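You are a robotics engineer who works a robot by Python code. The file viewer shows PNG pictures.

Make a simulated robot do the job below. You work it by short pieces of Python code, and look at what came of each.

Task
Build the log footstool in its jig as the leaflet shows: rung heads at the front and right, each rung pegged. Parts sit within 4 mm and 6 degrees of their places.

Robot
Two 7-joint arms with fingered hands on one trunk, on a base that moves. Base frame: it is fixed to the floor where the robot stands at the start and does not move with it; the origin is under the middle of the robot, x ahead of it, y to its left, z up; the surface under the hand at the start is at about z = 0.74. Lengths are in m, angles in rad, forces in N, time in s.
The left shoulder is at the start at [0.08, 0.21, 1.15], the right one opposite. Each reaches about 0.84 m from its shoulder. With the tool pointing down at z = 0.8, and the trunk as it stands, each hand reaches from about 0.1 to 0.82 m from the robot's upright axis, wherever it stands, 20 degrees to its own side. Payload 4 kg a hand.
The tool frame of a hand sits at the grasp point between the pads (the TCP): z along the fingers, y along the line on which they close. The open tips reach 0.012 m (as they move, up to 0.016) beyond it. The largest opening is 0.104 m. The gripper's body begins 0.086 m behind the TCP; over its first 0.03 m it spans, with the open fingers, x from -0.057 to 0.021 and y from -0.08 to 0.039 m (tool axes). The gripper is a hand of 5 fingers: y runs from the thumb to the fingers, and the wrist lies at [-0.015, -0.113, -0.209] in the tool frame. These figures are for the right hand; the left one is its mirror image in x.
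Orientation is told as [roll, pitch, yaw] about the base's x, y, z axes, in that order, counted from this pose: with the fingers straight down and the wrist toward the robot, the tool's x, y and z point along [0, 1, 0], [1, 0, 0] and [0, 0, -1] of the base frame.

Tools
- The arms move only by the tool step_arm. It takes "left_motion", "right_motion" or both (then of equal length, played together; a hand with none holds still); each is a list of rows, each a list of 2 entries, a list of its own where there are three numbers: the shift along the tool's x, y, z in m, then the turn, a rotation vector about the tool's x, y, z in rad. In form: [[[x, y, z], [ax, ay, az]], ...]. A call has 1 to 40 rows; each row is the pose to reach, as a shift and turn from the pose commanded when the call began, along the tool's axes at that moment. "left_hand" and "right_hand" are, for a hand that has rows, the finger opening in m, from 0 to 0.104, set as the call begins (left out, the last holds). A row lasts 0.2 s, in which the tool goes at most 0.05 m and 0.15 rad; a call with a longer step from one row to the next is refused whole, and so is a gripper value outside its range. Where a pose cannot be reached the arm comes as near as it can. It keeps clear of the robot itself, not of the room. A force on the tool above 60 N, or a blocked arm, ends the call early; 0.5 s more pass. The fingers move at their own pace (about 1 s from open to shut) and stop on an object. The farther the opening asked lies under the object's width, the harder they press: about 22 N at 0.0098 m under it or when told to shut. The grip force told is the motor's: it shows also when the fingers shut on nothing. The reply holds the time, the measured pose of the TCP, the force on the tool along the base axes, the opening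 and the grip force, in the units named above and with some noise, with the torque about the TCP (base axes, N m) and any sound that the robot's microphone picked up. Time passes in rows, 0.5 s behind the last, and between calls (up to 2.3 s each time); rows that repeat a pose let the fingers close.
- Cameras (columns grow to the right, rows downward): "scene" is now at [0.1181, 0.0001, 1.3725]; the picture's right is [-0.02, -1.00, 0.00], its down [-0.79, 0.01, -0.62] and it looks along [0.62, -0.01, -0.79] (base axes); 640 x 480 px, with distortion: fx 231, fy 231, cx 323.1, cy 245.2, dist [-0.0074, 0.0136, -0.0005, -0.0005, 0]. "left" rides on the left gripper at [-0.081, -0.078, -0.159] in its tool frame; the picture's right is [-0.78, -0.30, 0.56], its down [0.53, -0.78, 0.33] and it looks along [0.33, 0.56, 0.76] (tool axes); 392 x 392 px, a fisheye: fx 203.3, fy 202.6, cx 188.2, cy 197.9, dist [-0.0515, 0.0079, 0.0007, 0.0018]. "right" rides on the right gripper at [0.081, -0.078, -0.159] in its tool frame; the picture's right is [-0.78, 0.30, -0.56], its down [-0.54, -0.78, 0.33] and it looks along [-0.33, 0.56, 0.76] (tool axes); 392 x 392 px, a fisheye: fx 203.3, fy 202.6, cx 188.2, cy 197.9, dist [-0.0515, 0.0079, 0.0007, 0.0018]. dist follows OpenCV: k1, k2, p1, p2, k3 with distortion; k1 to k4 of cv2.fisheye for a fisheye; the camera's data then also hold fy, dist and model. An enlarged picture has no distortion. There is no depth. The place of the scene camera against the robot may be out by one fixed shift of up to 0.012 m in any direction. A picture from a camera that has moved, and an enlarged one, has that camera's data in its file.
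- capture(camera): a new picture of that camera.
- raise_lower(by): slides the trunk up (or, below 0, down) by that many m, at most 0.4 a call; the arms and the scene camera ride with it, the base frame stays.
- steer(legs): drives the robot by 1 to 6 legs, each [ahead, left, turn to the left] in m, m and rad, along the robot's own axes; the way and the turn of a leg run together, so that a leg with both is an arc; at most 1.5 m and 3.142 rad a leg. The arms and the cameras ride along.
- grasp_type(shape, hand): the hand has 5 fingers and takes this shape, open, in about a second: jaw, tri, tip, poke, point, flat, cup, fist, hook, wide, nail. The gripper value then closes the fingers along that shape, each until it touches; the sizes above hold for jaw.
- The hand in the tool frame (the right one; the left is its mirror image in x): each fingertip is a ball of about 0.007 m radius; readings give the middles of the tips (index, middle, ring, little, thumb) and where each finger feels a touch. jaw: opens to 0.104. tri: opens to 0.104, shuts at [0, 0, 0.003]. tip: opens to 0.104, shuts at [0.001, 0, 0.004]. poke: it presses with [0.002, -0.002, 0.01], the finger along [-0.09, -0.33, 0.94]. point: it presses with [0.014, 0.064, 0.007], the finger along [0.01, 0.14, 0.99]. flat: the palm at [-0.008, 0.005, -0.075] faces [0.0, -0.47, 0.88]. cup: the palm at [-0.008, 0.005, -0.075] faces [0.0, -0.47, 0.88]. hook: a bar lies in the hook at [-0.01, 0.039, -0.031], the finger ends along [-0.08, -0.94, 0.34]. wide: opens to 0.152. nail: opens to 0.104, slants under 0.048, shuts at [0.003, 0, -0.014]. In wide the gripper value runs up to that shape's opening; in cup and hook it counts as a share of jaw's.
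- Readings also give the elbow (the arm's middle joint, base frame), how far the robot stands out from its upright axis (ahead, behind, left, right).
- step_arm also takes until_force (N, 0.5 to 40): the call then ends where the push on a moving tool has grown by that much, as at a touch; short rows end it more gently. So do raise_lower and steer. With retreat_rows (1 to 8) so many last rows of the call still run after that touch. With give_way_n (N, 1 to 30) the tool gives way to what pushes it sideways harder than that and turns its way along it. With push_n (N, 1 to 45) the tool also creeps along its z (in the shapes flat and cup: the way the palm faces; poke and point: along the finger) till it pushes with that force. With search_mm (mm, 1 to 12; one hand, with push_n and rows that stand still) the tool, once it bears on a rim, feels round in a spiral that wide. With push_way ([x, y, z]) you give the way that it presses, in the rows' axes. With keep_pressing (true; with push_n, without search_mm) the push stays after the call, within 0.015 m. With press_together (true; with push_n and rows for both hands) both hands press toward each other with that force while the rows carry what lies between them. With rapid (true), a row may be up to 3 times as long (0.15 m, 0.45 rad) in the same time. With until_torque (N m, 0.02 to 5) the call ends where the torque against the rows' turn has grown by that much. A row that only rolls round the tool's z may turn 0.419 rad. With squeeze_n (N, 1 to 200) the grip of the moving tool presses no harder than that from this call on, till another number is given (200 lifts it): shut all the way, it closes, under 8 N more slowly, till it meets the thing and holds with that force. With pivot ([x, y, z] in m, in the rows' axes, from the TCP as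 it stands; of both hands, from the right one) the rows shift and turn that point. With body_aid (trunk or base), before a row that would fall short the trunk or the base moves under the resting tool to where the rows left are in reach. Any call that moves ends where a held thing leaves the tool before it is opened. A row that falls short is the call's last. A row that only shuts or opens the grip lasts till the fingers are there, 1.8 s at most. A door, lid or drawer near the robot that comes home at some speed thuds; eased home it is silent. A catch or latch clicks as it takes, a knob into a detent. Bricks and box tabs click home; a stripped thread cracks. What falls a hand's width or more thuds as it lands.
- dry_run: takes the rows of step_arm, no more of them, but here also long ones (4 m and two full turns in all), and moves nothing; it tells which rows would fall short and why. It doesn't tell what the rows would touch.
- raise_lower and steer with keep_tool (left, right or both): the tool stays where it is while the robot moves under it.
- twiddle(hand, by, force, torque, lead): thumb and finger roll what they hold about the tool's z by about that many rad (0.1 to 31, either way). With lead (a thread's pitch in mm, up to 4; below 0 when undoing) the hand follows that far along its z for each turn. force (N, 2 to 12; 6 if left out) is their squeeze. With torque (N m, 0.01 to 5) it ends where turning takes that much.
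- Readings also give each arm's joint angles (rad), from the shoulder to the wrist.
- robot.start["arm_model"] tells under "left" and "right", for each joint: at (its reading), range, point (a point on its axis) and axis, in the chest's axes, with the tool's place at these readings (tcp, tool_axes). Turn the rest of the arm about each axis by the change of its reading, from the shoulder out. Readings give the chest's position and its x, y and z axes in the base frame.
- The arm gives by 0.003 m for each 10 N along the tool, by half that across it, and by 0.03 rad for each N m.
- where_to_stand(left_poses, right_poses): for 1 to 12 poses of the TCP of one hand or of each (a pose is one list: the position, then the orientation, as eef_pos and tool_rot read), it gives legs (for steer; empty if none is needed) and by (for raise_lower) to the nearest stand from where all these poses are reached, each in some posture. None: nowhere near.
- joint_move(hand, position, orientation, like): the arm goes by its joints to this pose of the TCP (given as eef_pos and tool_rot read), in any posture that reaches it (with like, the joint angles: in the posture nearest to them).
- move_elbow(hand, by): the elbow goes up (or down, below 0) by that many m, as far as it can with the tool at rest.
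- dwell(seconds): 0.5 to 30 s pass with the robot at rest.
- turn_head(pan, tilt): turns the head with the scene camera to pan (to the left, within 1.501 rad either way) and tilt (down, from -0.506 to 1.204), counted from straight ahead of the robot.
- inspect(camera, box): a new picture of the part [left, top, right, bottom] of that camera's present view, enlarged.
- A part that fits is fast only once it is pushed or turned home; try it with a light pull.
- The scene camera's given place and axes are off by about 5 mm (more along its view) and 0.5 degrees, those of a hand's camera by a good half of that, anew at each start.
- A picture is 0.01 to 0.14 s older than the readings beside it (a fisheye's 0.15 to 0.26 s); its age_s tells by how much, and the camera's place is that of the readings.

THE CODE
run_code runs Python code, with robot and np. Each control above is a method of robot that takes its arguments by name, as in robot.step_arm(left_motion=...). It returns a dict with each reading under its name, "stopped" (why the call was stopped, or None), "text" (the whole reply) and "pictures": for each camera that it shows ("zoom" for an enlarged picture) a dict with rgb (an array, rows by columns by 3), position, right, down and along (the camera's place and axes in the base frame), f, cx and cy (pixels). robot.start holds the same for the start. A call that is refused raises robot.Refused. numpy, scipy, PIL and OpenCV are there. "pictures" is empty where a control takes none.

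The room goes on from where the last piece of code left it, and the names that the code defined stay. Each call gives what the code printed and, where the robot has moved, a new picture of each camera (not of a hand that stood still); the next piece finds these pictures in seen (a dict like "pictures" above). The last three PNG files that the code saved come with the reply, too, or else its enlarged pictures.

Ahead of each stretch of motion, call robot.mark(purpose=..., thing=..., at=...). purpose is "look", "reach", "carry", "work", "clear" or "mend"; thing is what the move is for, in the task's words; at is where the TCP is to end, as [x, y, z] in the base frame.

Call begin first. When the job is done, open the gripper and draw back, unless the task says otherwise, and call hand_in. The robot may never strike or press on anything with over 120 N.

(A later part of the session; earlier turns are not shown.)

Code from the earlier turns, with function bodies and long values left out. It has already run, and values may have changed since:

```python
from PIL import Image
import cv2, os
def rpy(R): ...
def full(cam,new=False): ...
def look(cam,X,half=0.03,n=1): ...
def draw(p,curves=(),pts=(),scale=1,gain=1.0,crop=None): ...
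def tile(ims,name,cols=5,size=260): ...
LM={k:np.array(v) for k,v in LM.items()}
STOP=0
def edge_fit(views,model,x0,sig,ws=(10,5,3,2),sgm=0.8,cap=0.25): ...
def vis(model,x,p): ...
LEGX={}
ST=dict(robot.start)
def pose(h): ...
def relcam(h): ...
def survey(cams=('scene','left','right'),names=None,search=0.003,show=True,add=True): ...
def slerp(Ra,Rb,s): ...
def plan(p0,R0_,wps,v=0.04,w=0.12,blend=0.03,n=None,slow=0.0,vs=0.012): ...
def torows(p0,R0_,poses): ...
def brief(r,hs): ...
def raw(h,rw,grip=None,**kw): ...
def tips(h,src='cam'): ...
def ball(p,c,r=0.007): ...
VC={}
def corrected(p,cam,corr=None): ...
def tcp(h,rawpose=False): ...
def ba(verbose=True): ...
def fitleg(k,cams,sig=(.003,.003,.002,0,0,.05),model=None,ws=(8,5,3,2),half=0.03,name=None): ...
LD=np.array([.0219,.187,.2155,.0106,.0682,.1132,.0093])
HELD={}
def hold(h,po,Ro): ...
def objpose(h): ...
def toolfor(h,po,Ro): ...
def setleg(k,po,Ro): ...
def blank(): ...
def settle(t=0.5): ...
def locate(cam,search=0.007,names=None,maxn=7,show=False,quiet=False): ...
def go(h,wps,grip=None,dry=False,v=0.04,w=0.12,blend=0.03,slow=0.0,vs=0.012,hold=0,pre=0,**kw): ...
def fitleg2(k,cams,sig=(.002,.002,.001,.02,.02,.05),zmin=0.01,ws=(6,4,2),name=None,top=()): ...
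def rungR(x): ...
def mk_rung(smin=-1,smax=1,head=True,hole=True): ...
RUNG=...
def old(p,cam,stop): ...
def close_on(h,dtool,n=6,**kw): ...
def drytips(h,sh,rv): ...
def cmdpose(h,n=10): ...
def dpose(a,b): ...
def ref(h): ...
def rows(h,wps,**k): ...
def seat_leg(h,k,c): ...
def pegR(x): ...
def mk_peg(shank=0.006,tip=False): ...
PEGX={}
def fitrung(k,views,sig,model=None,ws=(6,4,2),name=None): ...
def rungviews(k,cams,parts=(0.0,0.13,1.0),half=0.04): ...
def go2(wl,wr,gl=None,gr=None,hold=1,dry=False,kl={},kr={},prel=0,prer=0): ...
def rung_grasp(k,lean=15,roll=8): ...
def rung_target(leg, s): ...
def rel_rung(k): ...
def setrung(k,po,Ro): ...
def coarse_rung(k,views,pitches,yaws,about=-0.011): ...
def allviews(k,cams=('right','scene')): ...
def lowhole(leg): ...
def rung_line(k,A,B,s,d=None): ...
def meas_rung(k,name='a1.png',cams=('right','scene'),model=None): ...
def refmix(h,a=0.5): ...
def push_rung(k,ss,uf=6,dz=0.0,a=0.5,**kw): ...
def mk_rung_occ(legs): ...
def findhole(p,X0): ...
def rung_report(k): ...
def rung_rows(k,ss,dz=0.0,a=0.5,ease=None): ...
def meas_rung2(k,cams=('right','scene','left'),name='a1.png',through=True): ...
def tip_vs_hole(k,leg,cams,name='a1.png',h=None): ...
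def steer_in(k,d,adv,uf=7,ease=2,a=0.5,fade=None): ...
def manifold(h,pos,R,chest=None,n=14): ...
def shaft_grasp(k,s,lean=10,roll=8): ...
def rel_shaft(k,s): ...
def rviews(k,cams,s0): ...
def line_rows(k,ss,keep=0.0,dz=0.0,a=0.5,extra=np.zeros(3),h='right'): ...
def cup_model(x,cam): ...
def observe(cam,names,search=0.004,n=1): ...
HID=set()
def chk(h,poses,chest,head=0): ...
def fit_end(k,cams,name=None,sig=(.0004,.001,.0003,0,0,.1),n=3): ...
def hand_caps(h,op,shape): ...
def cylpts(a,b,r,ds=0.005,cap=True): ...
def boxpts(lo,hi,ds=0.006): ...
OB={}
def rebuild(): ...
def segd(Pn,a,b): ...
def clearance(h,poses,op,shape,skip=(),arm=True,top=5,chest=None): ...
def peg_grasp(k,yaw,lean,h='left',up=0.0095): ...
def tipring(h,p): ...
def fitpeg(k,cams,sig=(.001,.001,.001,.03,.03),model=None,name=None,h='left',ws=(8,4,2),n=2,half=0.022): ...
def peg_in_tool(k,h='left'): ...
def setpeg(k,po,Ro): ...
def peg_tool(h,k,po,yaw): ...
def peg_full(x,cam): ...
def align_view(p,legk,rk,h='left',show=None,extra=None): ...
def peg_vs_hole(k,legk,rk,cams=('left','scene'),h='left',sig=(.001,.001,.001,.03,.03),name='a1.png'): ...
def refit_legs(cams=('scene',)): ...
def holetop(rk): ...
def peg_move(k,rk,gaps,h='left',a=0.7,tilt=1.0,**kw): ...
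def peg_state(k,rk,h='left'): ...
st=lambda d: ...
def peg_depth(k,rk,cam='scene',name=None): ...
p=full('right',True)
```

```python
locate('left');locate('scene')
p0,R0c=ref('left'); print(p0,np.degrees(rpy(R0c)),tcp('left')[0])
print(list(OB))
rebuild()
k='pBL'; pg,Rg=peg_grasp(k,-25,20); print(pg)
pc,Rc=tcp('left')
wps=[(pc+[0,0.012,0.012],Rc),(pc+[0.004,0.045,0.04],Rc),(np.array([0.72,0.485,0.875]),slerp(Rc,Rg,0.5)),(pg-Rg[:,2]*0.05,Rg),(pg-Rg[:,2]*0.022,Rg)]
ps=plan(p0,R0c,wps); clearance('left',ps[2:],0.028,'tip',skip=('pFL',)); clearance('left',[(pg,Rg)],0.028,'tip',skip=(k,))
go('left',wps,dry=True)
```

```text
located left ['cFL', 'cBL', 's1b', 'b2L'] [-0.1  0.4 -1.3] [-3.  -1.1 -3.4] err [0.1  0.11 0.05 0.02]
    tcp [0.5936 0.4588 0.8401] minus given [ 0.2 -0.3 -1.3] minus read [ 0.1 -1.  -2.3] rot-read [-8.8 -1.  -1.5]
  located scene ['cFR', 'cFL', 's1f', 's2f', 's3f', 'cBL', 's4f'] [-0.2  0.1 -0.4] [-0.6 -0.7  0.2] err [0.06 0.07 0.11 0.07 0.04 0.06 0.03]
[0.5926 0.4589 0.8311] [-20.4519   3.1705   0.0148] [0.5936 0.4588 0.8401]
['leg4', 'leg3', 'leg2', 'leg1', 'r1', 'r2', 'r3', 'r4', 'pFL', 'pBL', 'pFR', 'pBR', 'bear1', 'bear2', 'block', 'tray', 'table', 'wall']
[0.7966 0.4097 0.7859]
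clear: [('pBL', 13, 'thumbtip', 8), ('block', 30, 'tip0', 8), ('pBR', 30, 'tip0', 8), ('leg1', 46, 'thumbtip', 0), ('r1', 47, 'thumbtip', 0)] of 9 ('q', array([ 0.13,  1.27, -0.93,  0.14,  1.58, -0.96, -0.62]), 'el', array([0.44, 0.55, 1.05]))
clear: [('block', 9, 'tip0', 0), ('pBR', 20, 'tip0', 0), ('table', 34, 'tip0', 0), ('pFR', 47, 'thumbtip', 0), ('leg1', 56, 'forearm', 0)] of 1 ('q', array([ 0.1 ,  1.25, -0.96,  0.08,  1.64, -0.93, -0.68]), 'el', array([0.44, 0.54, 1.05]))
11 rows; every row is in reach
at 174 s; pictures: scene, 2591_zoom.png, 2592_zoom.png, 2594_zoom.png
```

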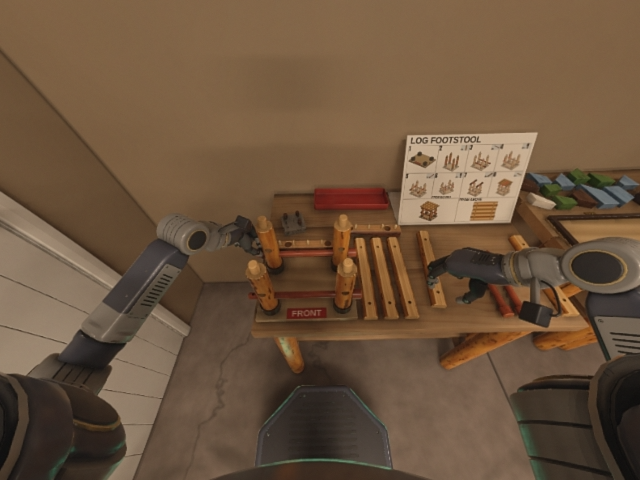

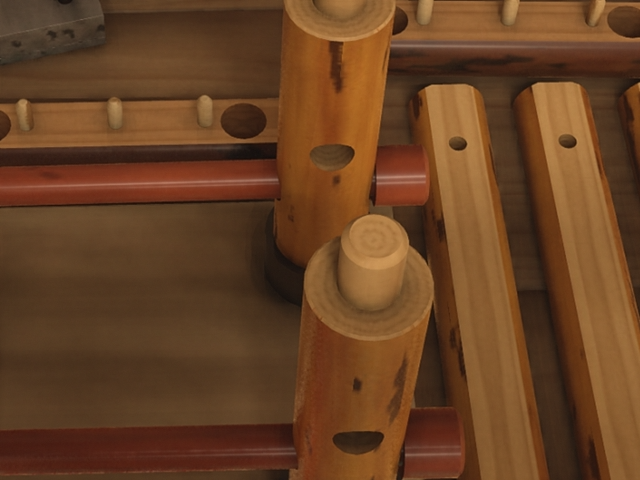

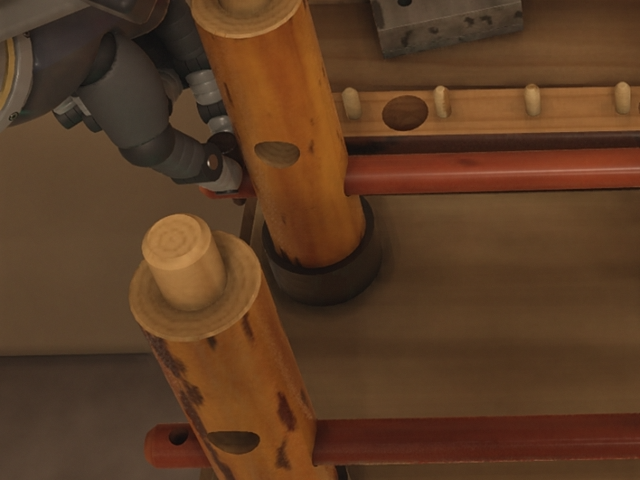

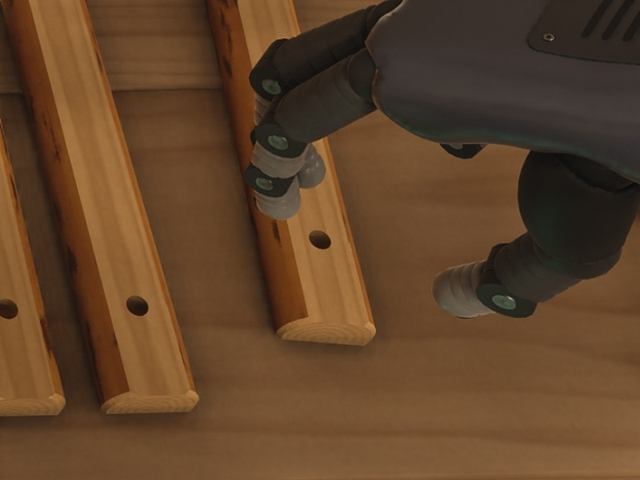

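```python
for k in ('pFR','pBL'):
  for yaw,lean in ((-25,20),(-45,20),(-10,20),(0,20),(-60,20),(-35,20)):
    pg,Rg=peg_grasp(k,yaw,lean); print(k,yaw,lean,end=' '); clearance('left',[(pg,Rg)],0.028,'tip',skip=(k,'block','table'),top=4)
blank()
```

```text
pFR -25 20 clear: [('pBR', 7, 'finger0', 0), ('pBL', 12, 'curl3', 0), ('leg1', 26, 'forearm', 0), ('bear1', 49, 'thumb', 0)] of 1 ('q', array([ 0.22,  1.12, -1.09,  0.52,  1.48, -0.85, -0.31]), 'el', array([0.42, 0.57, 1.01]))
pFR -45 20 clear: [('pBR', 12, 'curl2', 0), ('pBL', 16, 'curl3', 0), ('leg1', 22, 'forearm', 0), ('leg2', 51, 'upperarm', 0)] of 1 ('q', array([-0.08,  1.33, -0.96,  0.03,  1.78, -1.13, -1.06]), 'el', array([0.45, 0.49, 1.07]))
pFR -10 20 clear: [('pBR', -2, 'finger0', 0), ('leg1', 5, 'forearm', 0), ('pBL', 13, 'curl3', 0), ('bear1', 44, 'thumb', 0)] of 1 ('q', array([ 0.3 ,  1.06, -1.16,  0.77,  1.13, -0.76,  0.24]), 'el', array([0.4 , 0.59, 1.  ]))
pFR 0 20 clear: [('leg1', -16, 'forearm', 0), ('pBR', -6, 'tip0', 0), ('pBL', 14, 'curl2', 0), ('bear1', 42, 'thumb', 0)] of 1 ('q', array([ 0.32,  1.02, -1.17,  0.87,  0.87, -0.77,  0.61]), 'el', array([0.39, 0.59, 0.99]))
pFR -60 20 clear: [('pBR', 10, 'curl2', 0), ('pBL', 25, 'curl3', 0), ('tray', 48, 'curl3', 0), ('leg1', 58, 'forearm', 0)] of 1 ('q', array([-0.2 ,  1.42, -0.97,  0.03,  1.84, -1.35, -1.42]), 'el', array([0.45, 0.45, 1.1 ]))
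pFR -35 20 clear: [('pBL', 12, 'curl3', 0), ('pBR', 13, 'curl2', 0), ('leg1', 30, 'forearm', 0), ('bear1', 52, 'thumb', 0)] of 1 ('q', array([ 0.1 ,  1.2 , -1.02,  0.24,  1.65, -0.98, -0.67]), 'el', array([0.43, 0.54, 1.03]))
pBL -25 20 clear: [('pBR', 20, 'tip0', 0), ('pFR', 47, 'thumbtip', 0), ('leg1', 56, 'forearm', 0), ('tray', 67, 'finger0', 0)] of 1 ('q', array([ 0.1 ,  1.25, -0.96,  0.08,  1.64, -0.93, -0.68]), 'el', array([0.44, 0.54, 1.05]))
pBL -45 20 clear: [('pBR', 11, 'tip0', 0), ('pFR', 44, 'tip0', 0), ('leg1', 59, 'forearm', 0), ('tray', 60, 'finger0', 0)] of 1 ('q', array([-0.09,  1.42, -0.92,  0.03,  1.81, -1.22, -1.26]), 'el', array([0.45, 0.49, 1.09]))
pBL -10 20 clear: [('pBR', 25, 'tip0', 0), ('pFR', 42, 'thumbtip', 0), ('leg1', 48, 'forearm', 0), ('bear1', 71, 'thenar', 0)] of 1 ('q', array([ 0.28,  1.12, -1.08,  0.54,  1.32, -0.77, -0.05]), 'el', array([0.41, 0.59, 1.01]))
pBL 0 20 clear: [('pBR', 29, 'tip0', 0), ('leg1', 32, 'forearm', 0), ('pFR', 39, 'thumbtip', 0), ('bear1', 67, 'thenar', 0)] of 1 ('q', array([ 0.32,  1.08, -1.12,  0.68,  1.06, -0.74,  0.34]), 'el', array([0.4, 0.6, 1. ]))
pBL -60 20 clear: [('pBR', 2, 'finger0', 0), ('pFR', 38, 'tip0', 0), ('tray', 59, 'finger0', 0), ('leg2', 84, 'upperarm', 0)] of 1 ('q', array([-0.2 ,  1.49, -0.96,  0.03,  1.83, -1.43, -1.6 ]), 'el', array([0.45, 0.46, 1.12]))
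pBL -35 20 clear: [('pBR', 16, 'tip0', 0), ('leg1', 46, 'forearm', 0), ('pFR', 48, 'tip0', 0), ('tray', 63, 'finger0', 0)] of 1 ('q', array([-0.03,  1.36, -0.91,  0.03,  1.76, -1.07, -1.03]), 'el', array([0.45, 0.51, 1.07]))
at 174 s; pictures: a1.png
```

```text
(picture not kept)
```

```python
robot.mark(purpose='clear',thing='peg in the back long rung',at=[0.597,0.504,0.88])
pc,Rc=tcp('left'); p0,R0c=ref('left')
d=R0c.T@np.array([0.0005,0,0.0070])
raw('left',[[list(map(float,d*0.6)),[0,0,0]],[list(map(float,d)),[0,0,0]]])
k='pBL'; pg,Rg=peg_grasp(k,-10,20)
robot.mark(purpose='reach',thing='second peg',at=list(map(float,pg)))
pc,Rc=tcp('left')
wps=[(pc+[0,0.008,0.012],Rc),(pc+[0.004,0.04,0.04],Rc),(np.array([0.72,0.485,0.875]),slerp(Rc,Rg,0.5)),(pg-Rg[:,2]*0.05,Rg),(pg-Rg[:,2]*0.02,Rg)]
go('left',wps,grip=0.028,pre=2,hold=2,slow=0.02,v=0.035)
locate('left');locate('scene')
fitpeg(k,('left','scene'),name='a1.png'); peg_in_tool(k)
peg_depth('pFL','r1',name='a3.png')
```

```text
t 174.6 stopped: None
left tcp [0.5935 0.4601 0.8429] [-20.    3.2   0.2] read [0.5941, 0.4584, 0.8421] F [-0.2, 0.2, 0.9] M [0.04, 0.02, -0.01] w 0.0077 gf 22.2 
   q [1.068, 0.822, -1.365, 1.775, 0.799, -1.189, 0.649] el [0.25, 0.6985, 0.9434] chest [0.0838, 0.2895, 1.1497]
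  > left_touch: [[-0.0009, 0.0065, 0.0036], -, -, -, [-0.001, -0.0076, 0.0031]]
  > left joints allow a turn about the tool's z of: [3.142, -2.618]
t 178.8 stopped: None
left tcp [0.7977 0.4165 0.803 ] [-20.3   0.   -9.9] read [0.7977, 0.4174, 0.803] F [0.1, 0.6, -0.1] M [0.01, -0.02, 0.0] w 0.0273 gf 0.1 
   q [0.328, 1.127, -1.068, 0.623, 1.269, -0.822, 0.007] el [0.411, 0.6026, 1.0157] chest [0.0836, 0.2888, 1.1496]
  > left joints allow a turn about the tool's z of: [0.524, -1.222]
  NOT located left ['b1L']
  located scene ['cFR', 'cFL', 's1f', 's2f', 's3f', 'cBL', 's4f'] [-0.1  0.1 -0.4] [-0.7 -0.5  0.3] err [0.07 0.07 0.08 0.07 0.04 0.05 0.03]
pBL [0.7967 0.4102 0.772 ] tilt [-0.1 -1.3] q 0.56 
pinch point off (tool) mm [ 1.5  0.6 19.1]
pFL head over the rung mm -0.1 0.75
at 179 s; pictures: scene, left, a1.png, a3.png
```

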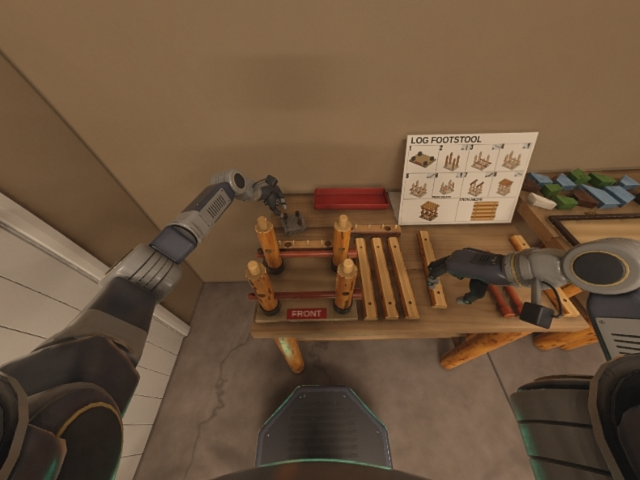

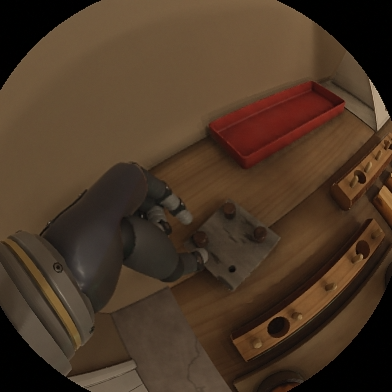

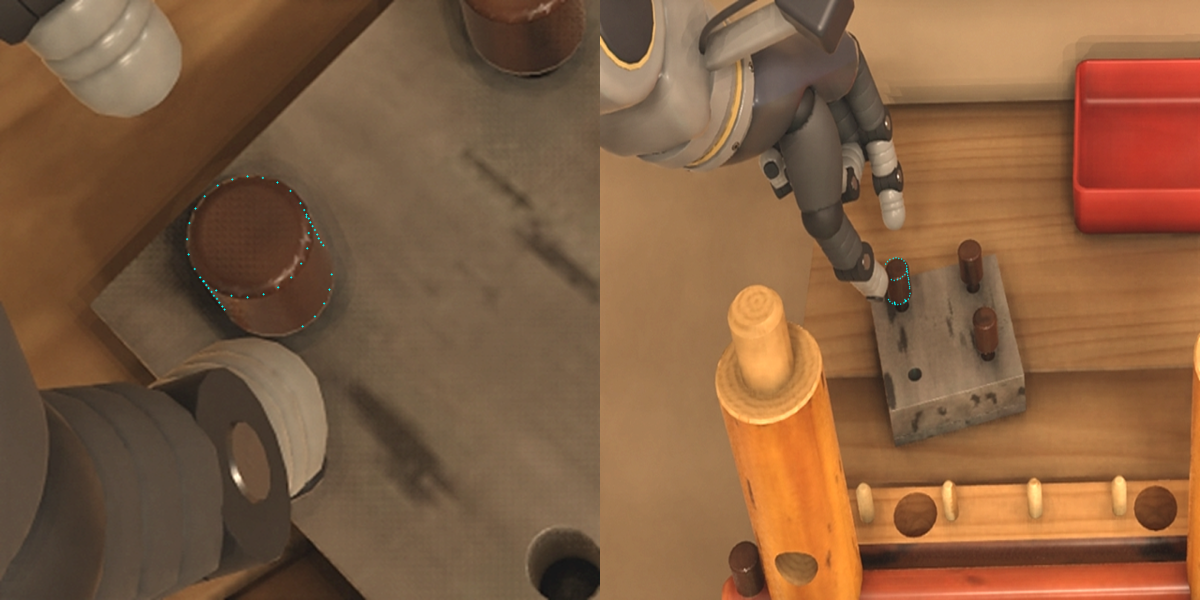

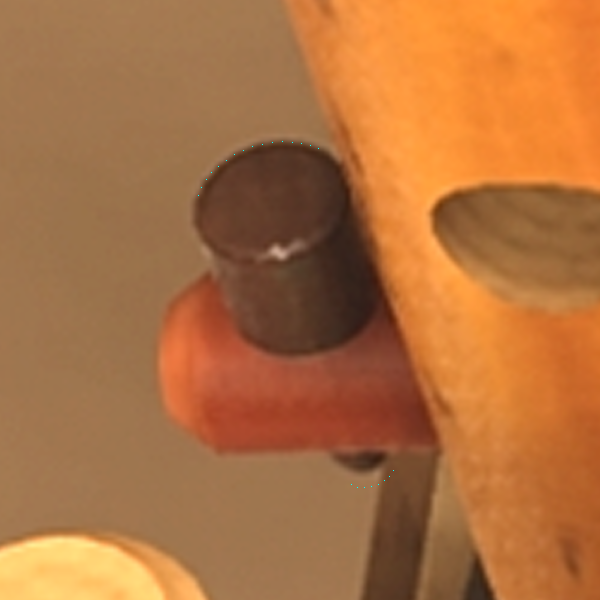

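```python
k='pBL'
fitpeg(k,('left',),sig=(.001,.001,.0002,0,0)); d=peg_in_tool(k)
pc,Rc=tcp('left'); p0,Rn=refmix('left',0.5); print(dpose(tcp('left'),ref('left')))
tgt=pc+Rc@d
ps=[(p0+(tgt-p0)*f,Rn) for f in (0.35,0.75,1,1,1)]
raw('left',torows(p0,Rn,ps))
VC[('left',STOP)]=np.zeros(6)
fitpeg(k,('left',),sig=(.001,.001,.0002,0,0),name='a1.png'); d=peg_in_tool(k)
```

```text
pBL [0.7966 0.4103 0.7721] tilt [-0.1 -1.3] q 0.71 
pinch point off (tool) mm [ 1.5  0.4 19.1]
(array([ 0.1,  0.7, -1.7]), array([-2.5,  3.6,  0.1]))
t 179.9 stopped: None
left tcp [0.797  0.4121 0.787 ] [-20.3  -0.   -9.9] read [0.797, 0.4124, 0.7856] F [-0.6, 0.0, 0.1] M [0.0, -0.01, 0.03] w 0.0273 gf 0.0 
   q [0.305, 1.103, -1.058, 0.586, 1.271, -0.787, -0.021] el [0.408, 0.5925, 1.0052] chest [0.0836, 0.2887, 1.1496]
  > left joints allow a turn about the tool's z of: [0.349, -1.222]
pBL [0.7963 0.411  0.7735] tilt [-0.1 -1.3] q 0.74 
pinch point off (tool) mm [ 0.3 -0.   0.9]
at 180 s; pictures: scene, left, a1.png
```

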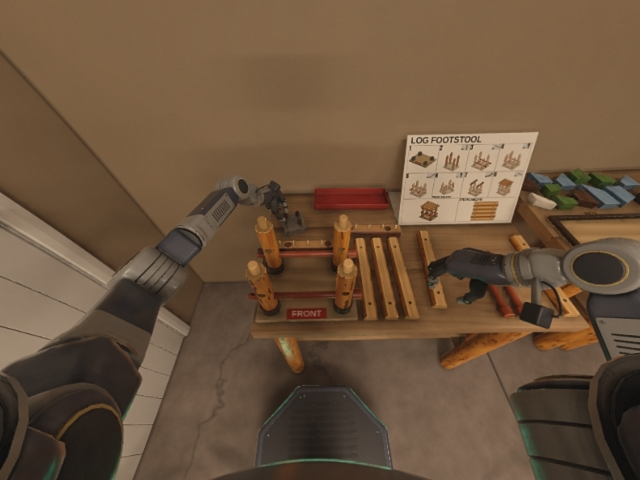

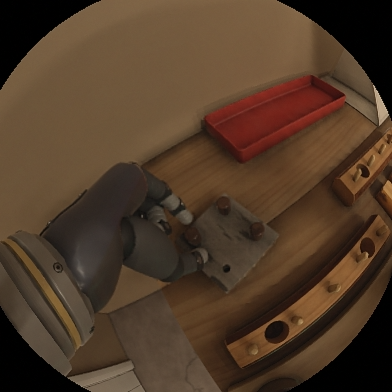

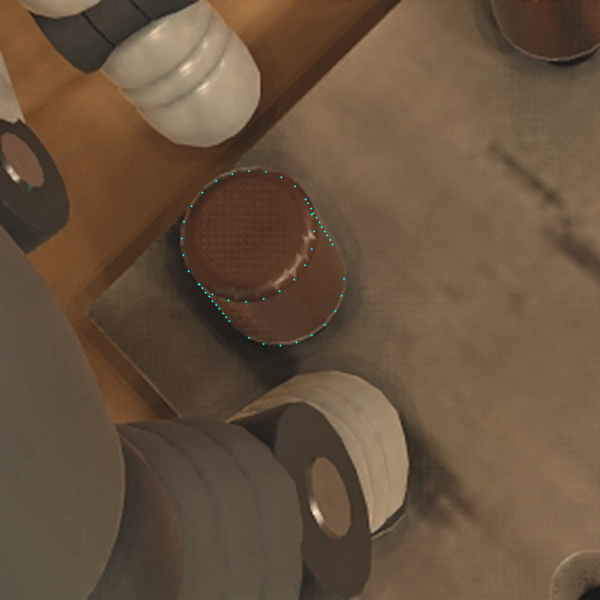

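```python
close_on('left',[0.0002,0,0.0003],n=4,squeeze_n=14)
VC[('left',STOP)]=np.zeros(6)
fitpeg(k,('left',),sig=(.001,.001,.0002,0.02,0.02),name='a1.png'); d=peg_in_tool(k)
```

```text
t 181.7 stopped: None
left tcp [0.7973 0.4117 0.7871] [-20.3  -0.   -9.9] read [0.7973, 0.412, 0.7857] F [-0.3, 0.0, 0.4] M [0.02, -0.02, -0.02] w 0.0081 gf 14.0 
   q [0.304, 1.105, -1.058, 0.586, 1.271, -0.787, -0.021] el [0.408, 0.5925, 1.0052] chest [0.0837, 0.2887, 1.1496]
  > left_touch: [[0.0003, 0.0065, 0.0041], -, -, -, [-0.0015, -0.0082, 0.0035]]
  > left joints allow a turn about the tool's z of: [0.349, -1.047]
pBL [0.7959 0.4116 0.7735] tilt [ 1.7 -1.2] q 0.69 
pinch point off (tool) mm [ 0.8 -0.8  0.8]
at 182 s; pictures: scene, left, a1.png
```

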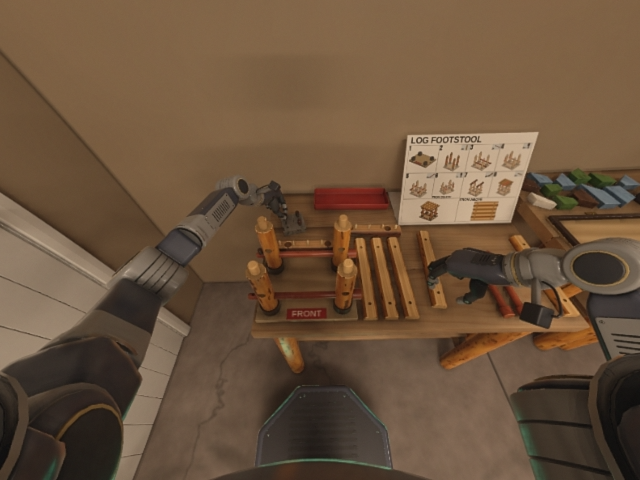

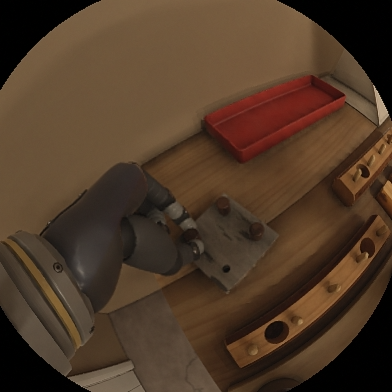

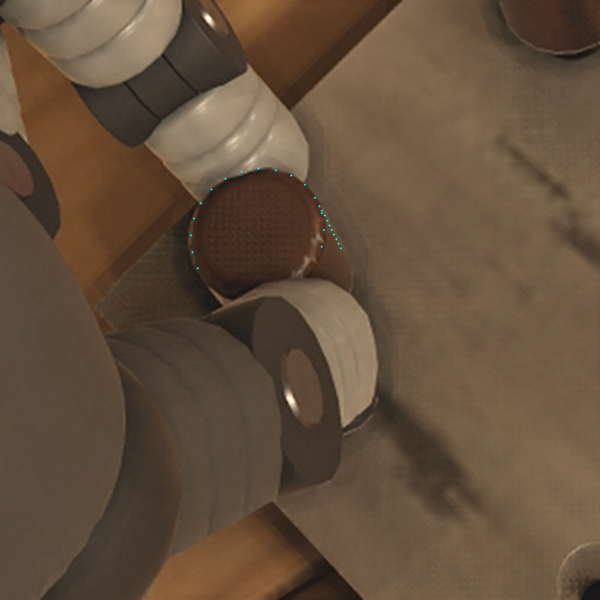

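```python
k='pBL'; PEGX[k][3:5]=[0.01,-0.015]; hold('left',PEGX[k][:3],pegR(PEGX[k])); PEGX[k][8]=0.027
H=holetop('r2'); print(H)
pt,Rt_=peg_tool('left',k,H+[0,0.002,0.036],0); pc,Rc=tcp('left'); print(pt,np.degrees(rpy(Rt_)))
wps=[(pc+[0,0,0.065],Rc),(np.array([0.72,0.49,0.895]),slerp(Rc,Rt_,0.4)),(np.array([0.52,0.505,0.905]),Rt_),(pt+[0,0.012,0.014],Rt_),(pt,Rt_)]
p0,Rn=ref('left'); ps=plan(p0,Rn,wps); rebuild(); clearance('left',ps[2:],0.01,'tip',skip=(k,))
robot.mark(purpose='carry',thing='second peg',at=list(map(float,pt-[0,0,0.036])))
go('left',wps,hold=2,slow=0.02,v=0.04,blend=0.02)
locate('left');locate('scene')
peg_state(k,'r2')
```

```text
[0.4589 0.4575 0.8342]
[0.4604 0.4601 0.8838] [-20.977    0.7347  -0.0045]
clear: [('leg2', 6, 'thumbtip', 11), ('r2', 40, 'tip0', 11), ('leg1', 44, 'thumbtip', 5), ('pFL', 52, 'thumbtip', 5), ('r1', 64, 'thumbtip', 5)] of 12 ('q', array([ 1.62,  0.67, -1.64,  2.3 ,  0.76, -1.37,  0.62]), 'el', array([0.13, 0.68, 0.92]))
t 185.2 stopped: None
left tcp [0.461  0.4602 0.8845] [-20.9   1.1  -0.1] read [0.4623, 0.4607, 0.8848] F [0.3, 0.3, 0.4] M [-0.03, 0.01, 0.02] w 0.0081 gf 14.1 
   q [1.599, 0.695, -1.634, 2.302, 0.763, -1.365, 0.649] el [0.1372, 0.6901, 0.9196] chest [0.0829, 0.2883, 1.1501]
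  > left_touch: [[-0.0007, 0.0058, 0.0051], -, -, -, [-0.0013, -0.0078, 0.0023]]
  > left joints allow a turn about the tool's z of: [3.84, -1.92]
  located left ['cBR', 'b1R', 's2f', 's3f', 'b2L', 's3b'] [ 0.5 -1.1  1.2] [ 0.8 -0.2 -0.1] err [1.13 0.16 0.06 0.05 0.06 0.05]
    tcp [0.4615 0.4592 0.8858] minus given [ 0.5 -1.   1.2] minus read [-0.8 -1.5  1. ] rot-read [-0.3 -0.5 -0.4]
  located scene ['cFR', 'cFL', 's1f', 's2f', 's3f', 'cBL', 's4f'] [ 0.   0.1 -0.1] [-0.5 -0.2  0.3] err [0.07 0.03 0.09 0.08 0.08 0.03 0.03]
by hand [ 1.   1.5 37.4]
at 185 s; pictures: scene, left, a1.png
```

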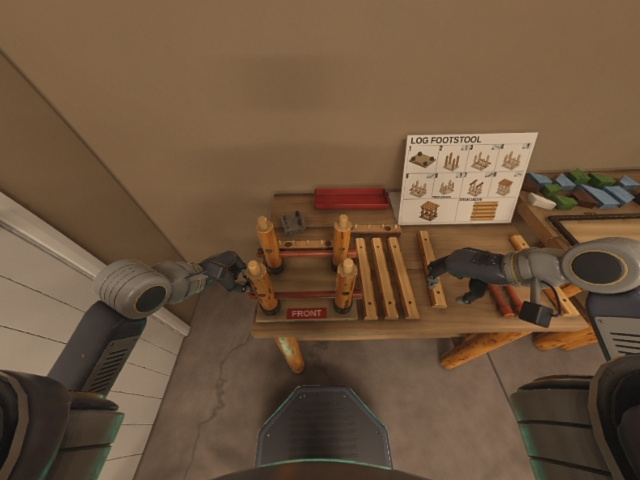

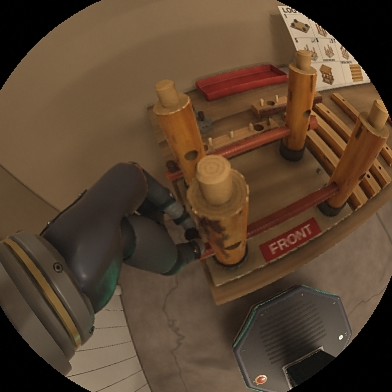

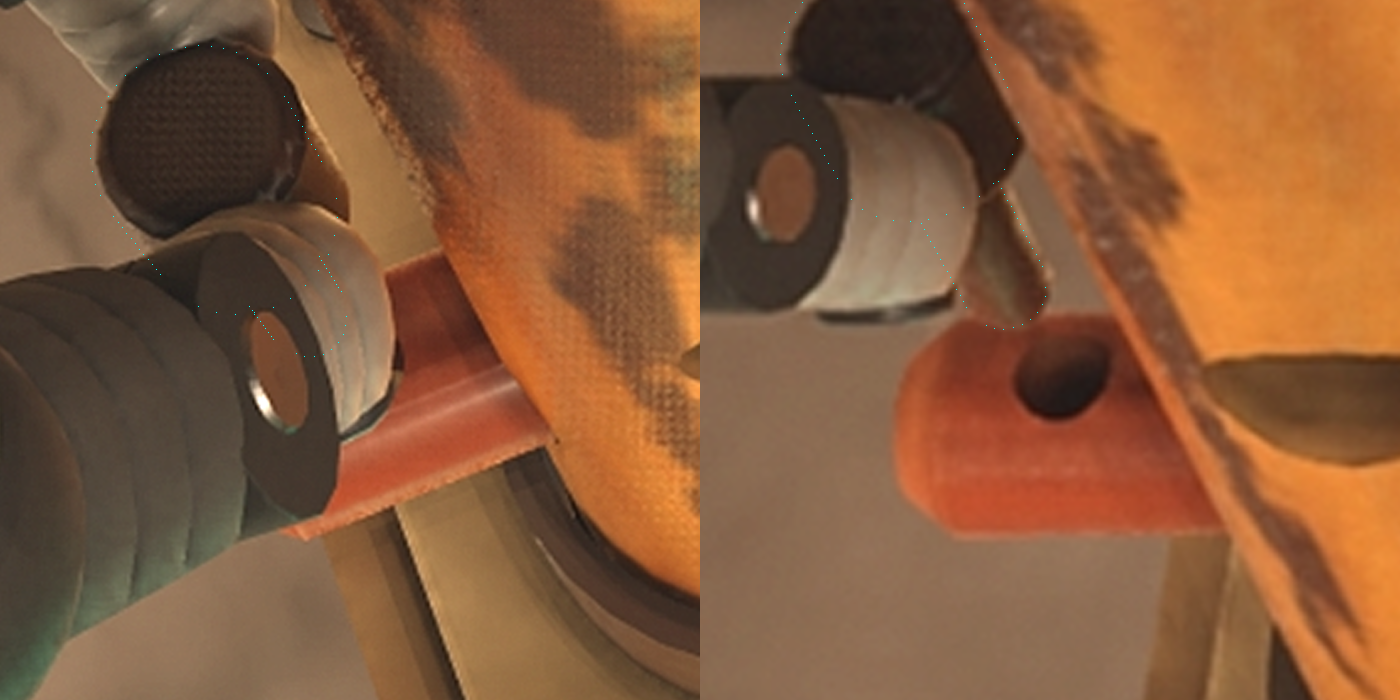

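```python
def fitpeg2(k,legk,rk,cams=('left','scene'),h='left',sig=(.001,.001,.0006,.025,.025),name='a1.png'):
    H=holetop(rk); vs=[v for v in [look(c_,(PEGX[k][:3]+H)/2+[0,0,0.004],0.03,n=3) for c_ in cams] if v is not None]
    T=tips(h)[[0,4]]; Rt=tcp(h)[1]; blk=[(T[0],T[0]+Rt@[0,.018,-.012],0.0066),(T[1],T[1]+Rt@[0,-.008,-.02],0.0088),(T[1]+Rt@[0,-.008,-.02],T[1]+Rt@[0,-.02,-.05],0.0115)]; lc=LEGX[legk][:3]
    def mm(x,cam):
        Pn,Tn,Wm=peg_full(x,cam); d=Pn-cam; L=np.linalg.norm(d,axis=1); d=d/L[:,None]
        for a,b,r_ in blk:
            for s in np.linspace(0,1,6):
                c=a+(b-a)*s-cam; t=d@c; Wm=Wm*~((np.linalg.norm(c-d*t[:,None],axis=1)<r_)&(t<L+0.001))
        t=np.clip(((lc[:2]-cam[:2])*d[:,:2]).sum(1)/(d[:,:2]**2).sum(1),0,L); t=np.maximum(t,np.minimum((lc[2]+0.187-cam[2])/d[:,2],L)); Q=cam+d*t[:,None]
        return Pn,Tn,Wm*(np.linalg.norm(Q[:,:2]-lc[:2],axis=1)>0.0226)*(Pn[:,2]>H[2]+0.0003)
    x,q=edge_fit(vs,mm,PEGX[k],list(sig)+[0]*(9-len(sig)),ws=(6,4,2)); PEGX[k]=x; tip=x[:3]-pegR(x)[:,2]*x[8]
    print(k,'head',((x[:3]-H)*1000).round(2),'TIP-HOLE',((tip-H)*1000).round(2),'tilt',np.degrees(x[3:5]).round(1),'q',q)
    hm=mk_rung(smin=RUNG[rk][6]-0.016,head=False)
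    if name: tile([draw(p,[vis(mm,x,p),vis(hm,RUNG[rk],p)],scale=2,gain=1.7) for p in vs],name,len(vs),750)
    return x,tip-H
fit_end('r2',('scene',),sig=(.0002,.001,.0001,0,0,.01))
x,d=fitpeg2(k,'leg2','r2')
```

```text
r2 hole top [0.459  0.4576 0.8342] roll -1.6 q 0.8
pBL head [ 0.88  1.03 37.34] TIP-HOLE [ 0.35  1.56 10.35] tilt [1.1 1.1] q 0.81
at 185 s; pictures: a1.png
```

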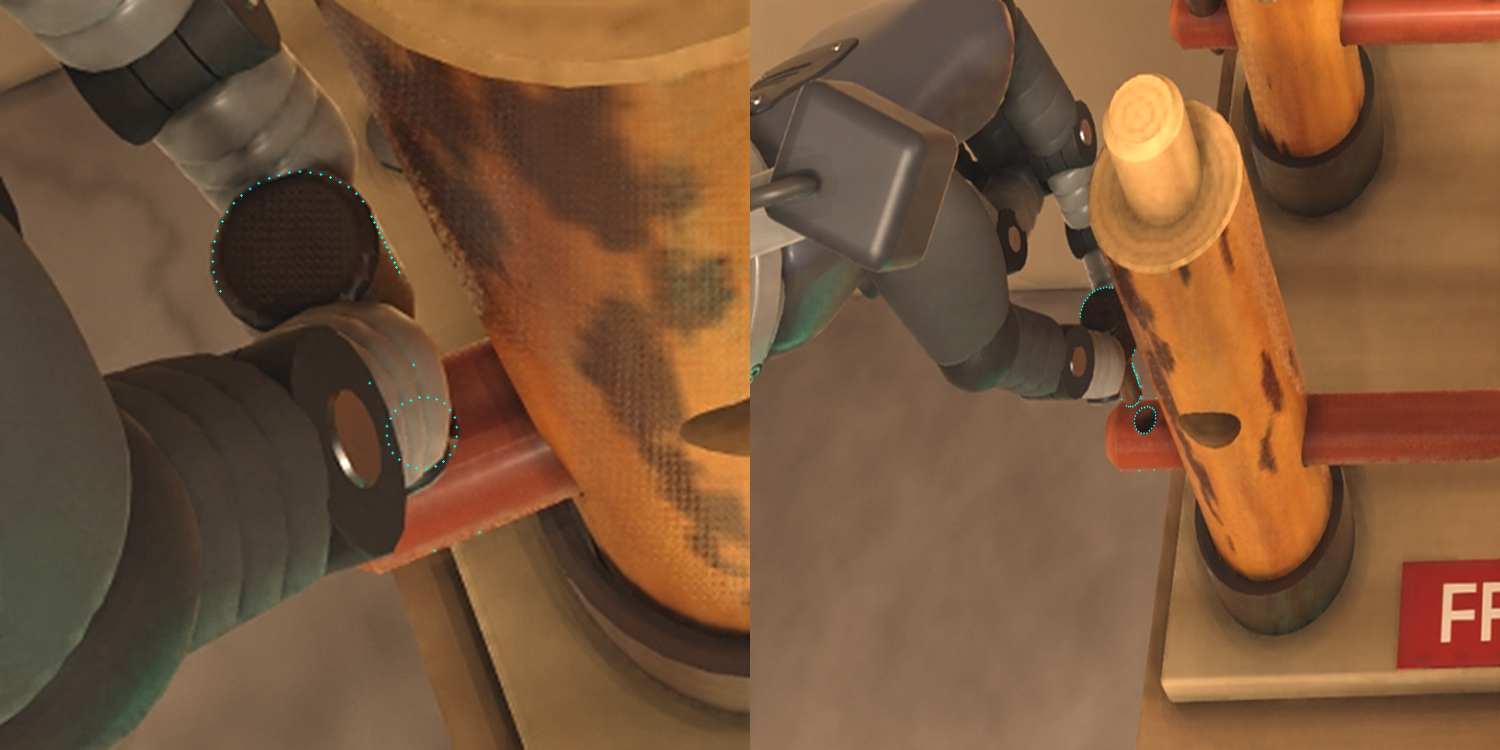

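```python
peg_move(k,'r2',[0.007,0.003,0.001,0.001,0.001],tilt=0.3,squeeze_n=18)
locate('left',quiet=True);locate('scene',quiet=True); po,Ro=objpose('left'); setpeg(k,po,Ro); print('by hand',((po-holetop('r2'))*1000).round(1))
x,d=fitpeg2(k,'leg2','r2')
```

```text
t 186.3 stopped: None
left tcp [0.4616 0.4599 0.8752] [-21.3   0.5   0. ] read [0.4615, 0.4595, 0.8775] F [-1.2, 0.7, -0.3] M [-0.02, -0.03, 0.06] w 0.008 gf 18.3 
   q [1.662, 0.674, -1.707, 2.297, 0.735, -1.318, 0.623] el [0.1273, 0.6863, 0.9155] chest [0.0829, 0.2883, 1.1501]
  > left_touch: [[-0.0011, 0.0057, 0.004], -, -, -, [-0.0013, -0.0081, 0.0025]]
  > left joints allow a turn about the tool's z of: [3.84, -0.873]
by hand [ 0.6 -0.8 28.1]
pBL head [ 0.56  0.01 28.78] TIP-HOLE [1.23 0.28 1.79] tilt [ 0.6 -1.4] q 0.77
at 186 s; pictures: scene, left, a1.png
```

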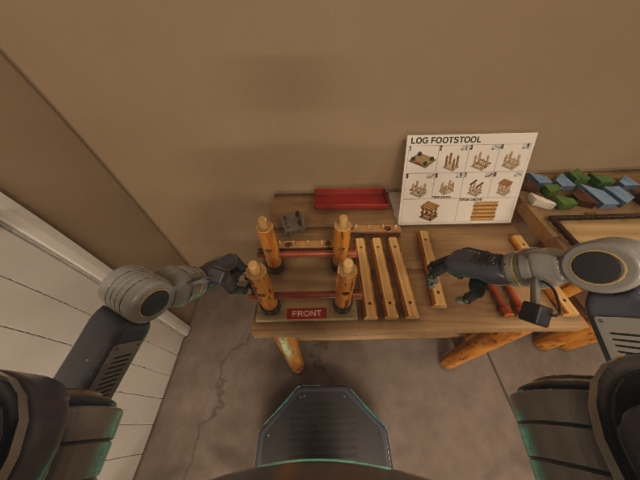

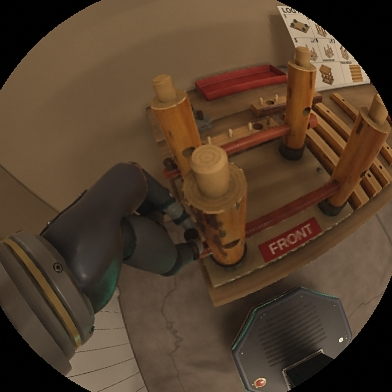

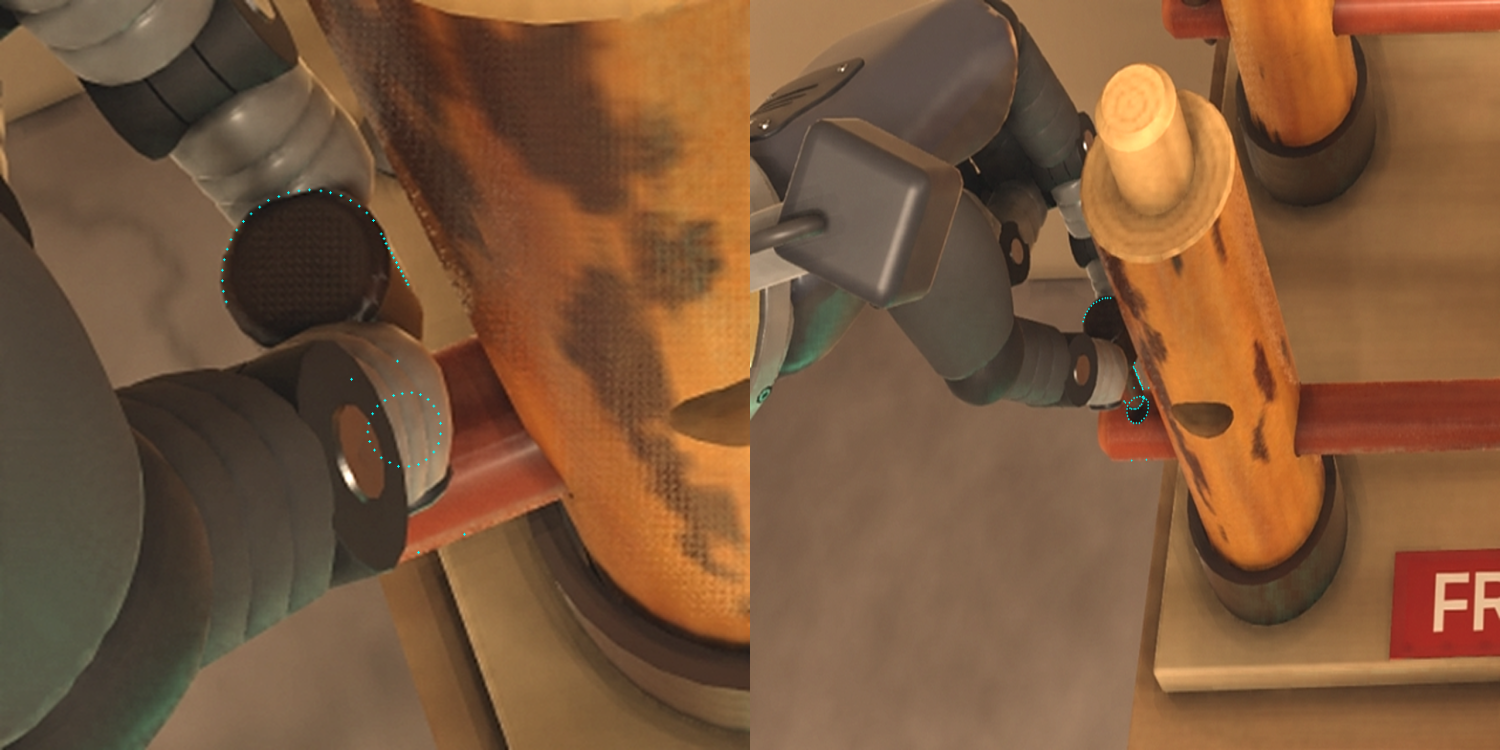

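```python
PEGX[k][3:5]=[0.012,-0.01]
robot.mark(purpose='work',thing='second peg into the front long rung',at=[0.4606,0.4595,0.847])
peg_move(k,'r2',[0.0005,-0.002,-0.005,-0.009,-0.014,-0.019,-0.024,-0.027,-0.029,-0.031,-0.032],tilt=0.5,until_force=9)
locate('left',quiet=True);locate('scene',quiet=True); po,Ro=objpose('left'); setpeg(k,po,Ro); print('by hand',((po-holetop('r2'))*1000).round(1))
x,d=fitpeg2(k,'leg2','r2',sig=(.001,.001,.002,.025,.025))
```

```text
t 188.9 stopped: None
left tcp [0.4613 0.4602 0.845 ] [-21.7   0.1  -0. ] read [0.4613, 0.4593, 0.8453] F [0.0, 0.5, 5.0] M [0.01, 0.01, -0.01] w 0.0081 gf 17.1 
   q [1.703, 0.846, -1.915, 2.244, 0.707, -1.059, 0.731] el [0.113, 0.723, 0.9552] chest [0.0812, 0.2892, 1.1497]
  > left_touch: [[-0.001, 0.0056, 0.0032], -, -, -, [-0.0015, -0.008, 0.0032]]
  > left joints allow a turn about the tool's z of: [3.84, -1.92]
by hand [ 0.1  1.1 -3.3]
pBL head [-0.56  1.11 -1.39] TIP-HOLE [ -0.06   2.99 -28.32] tilt [ 4.  -1.1] q 0.59
at 189 s; pictures: scene, left, a1.png
```

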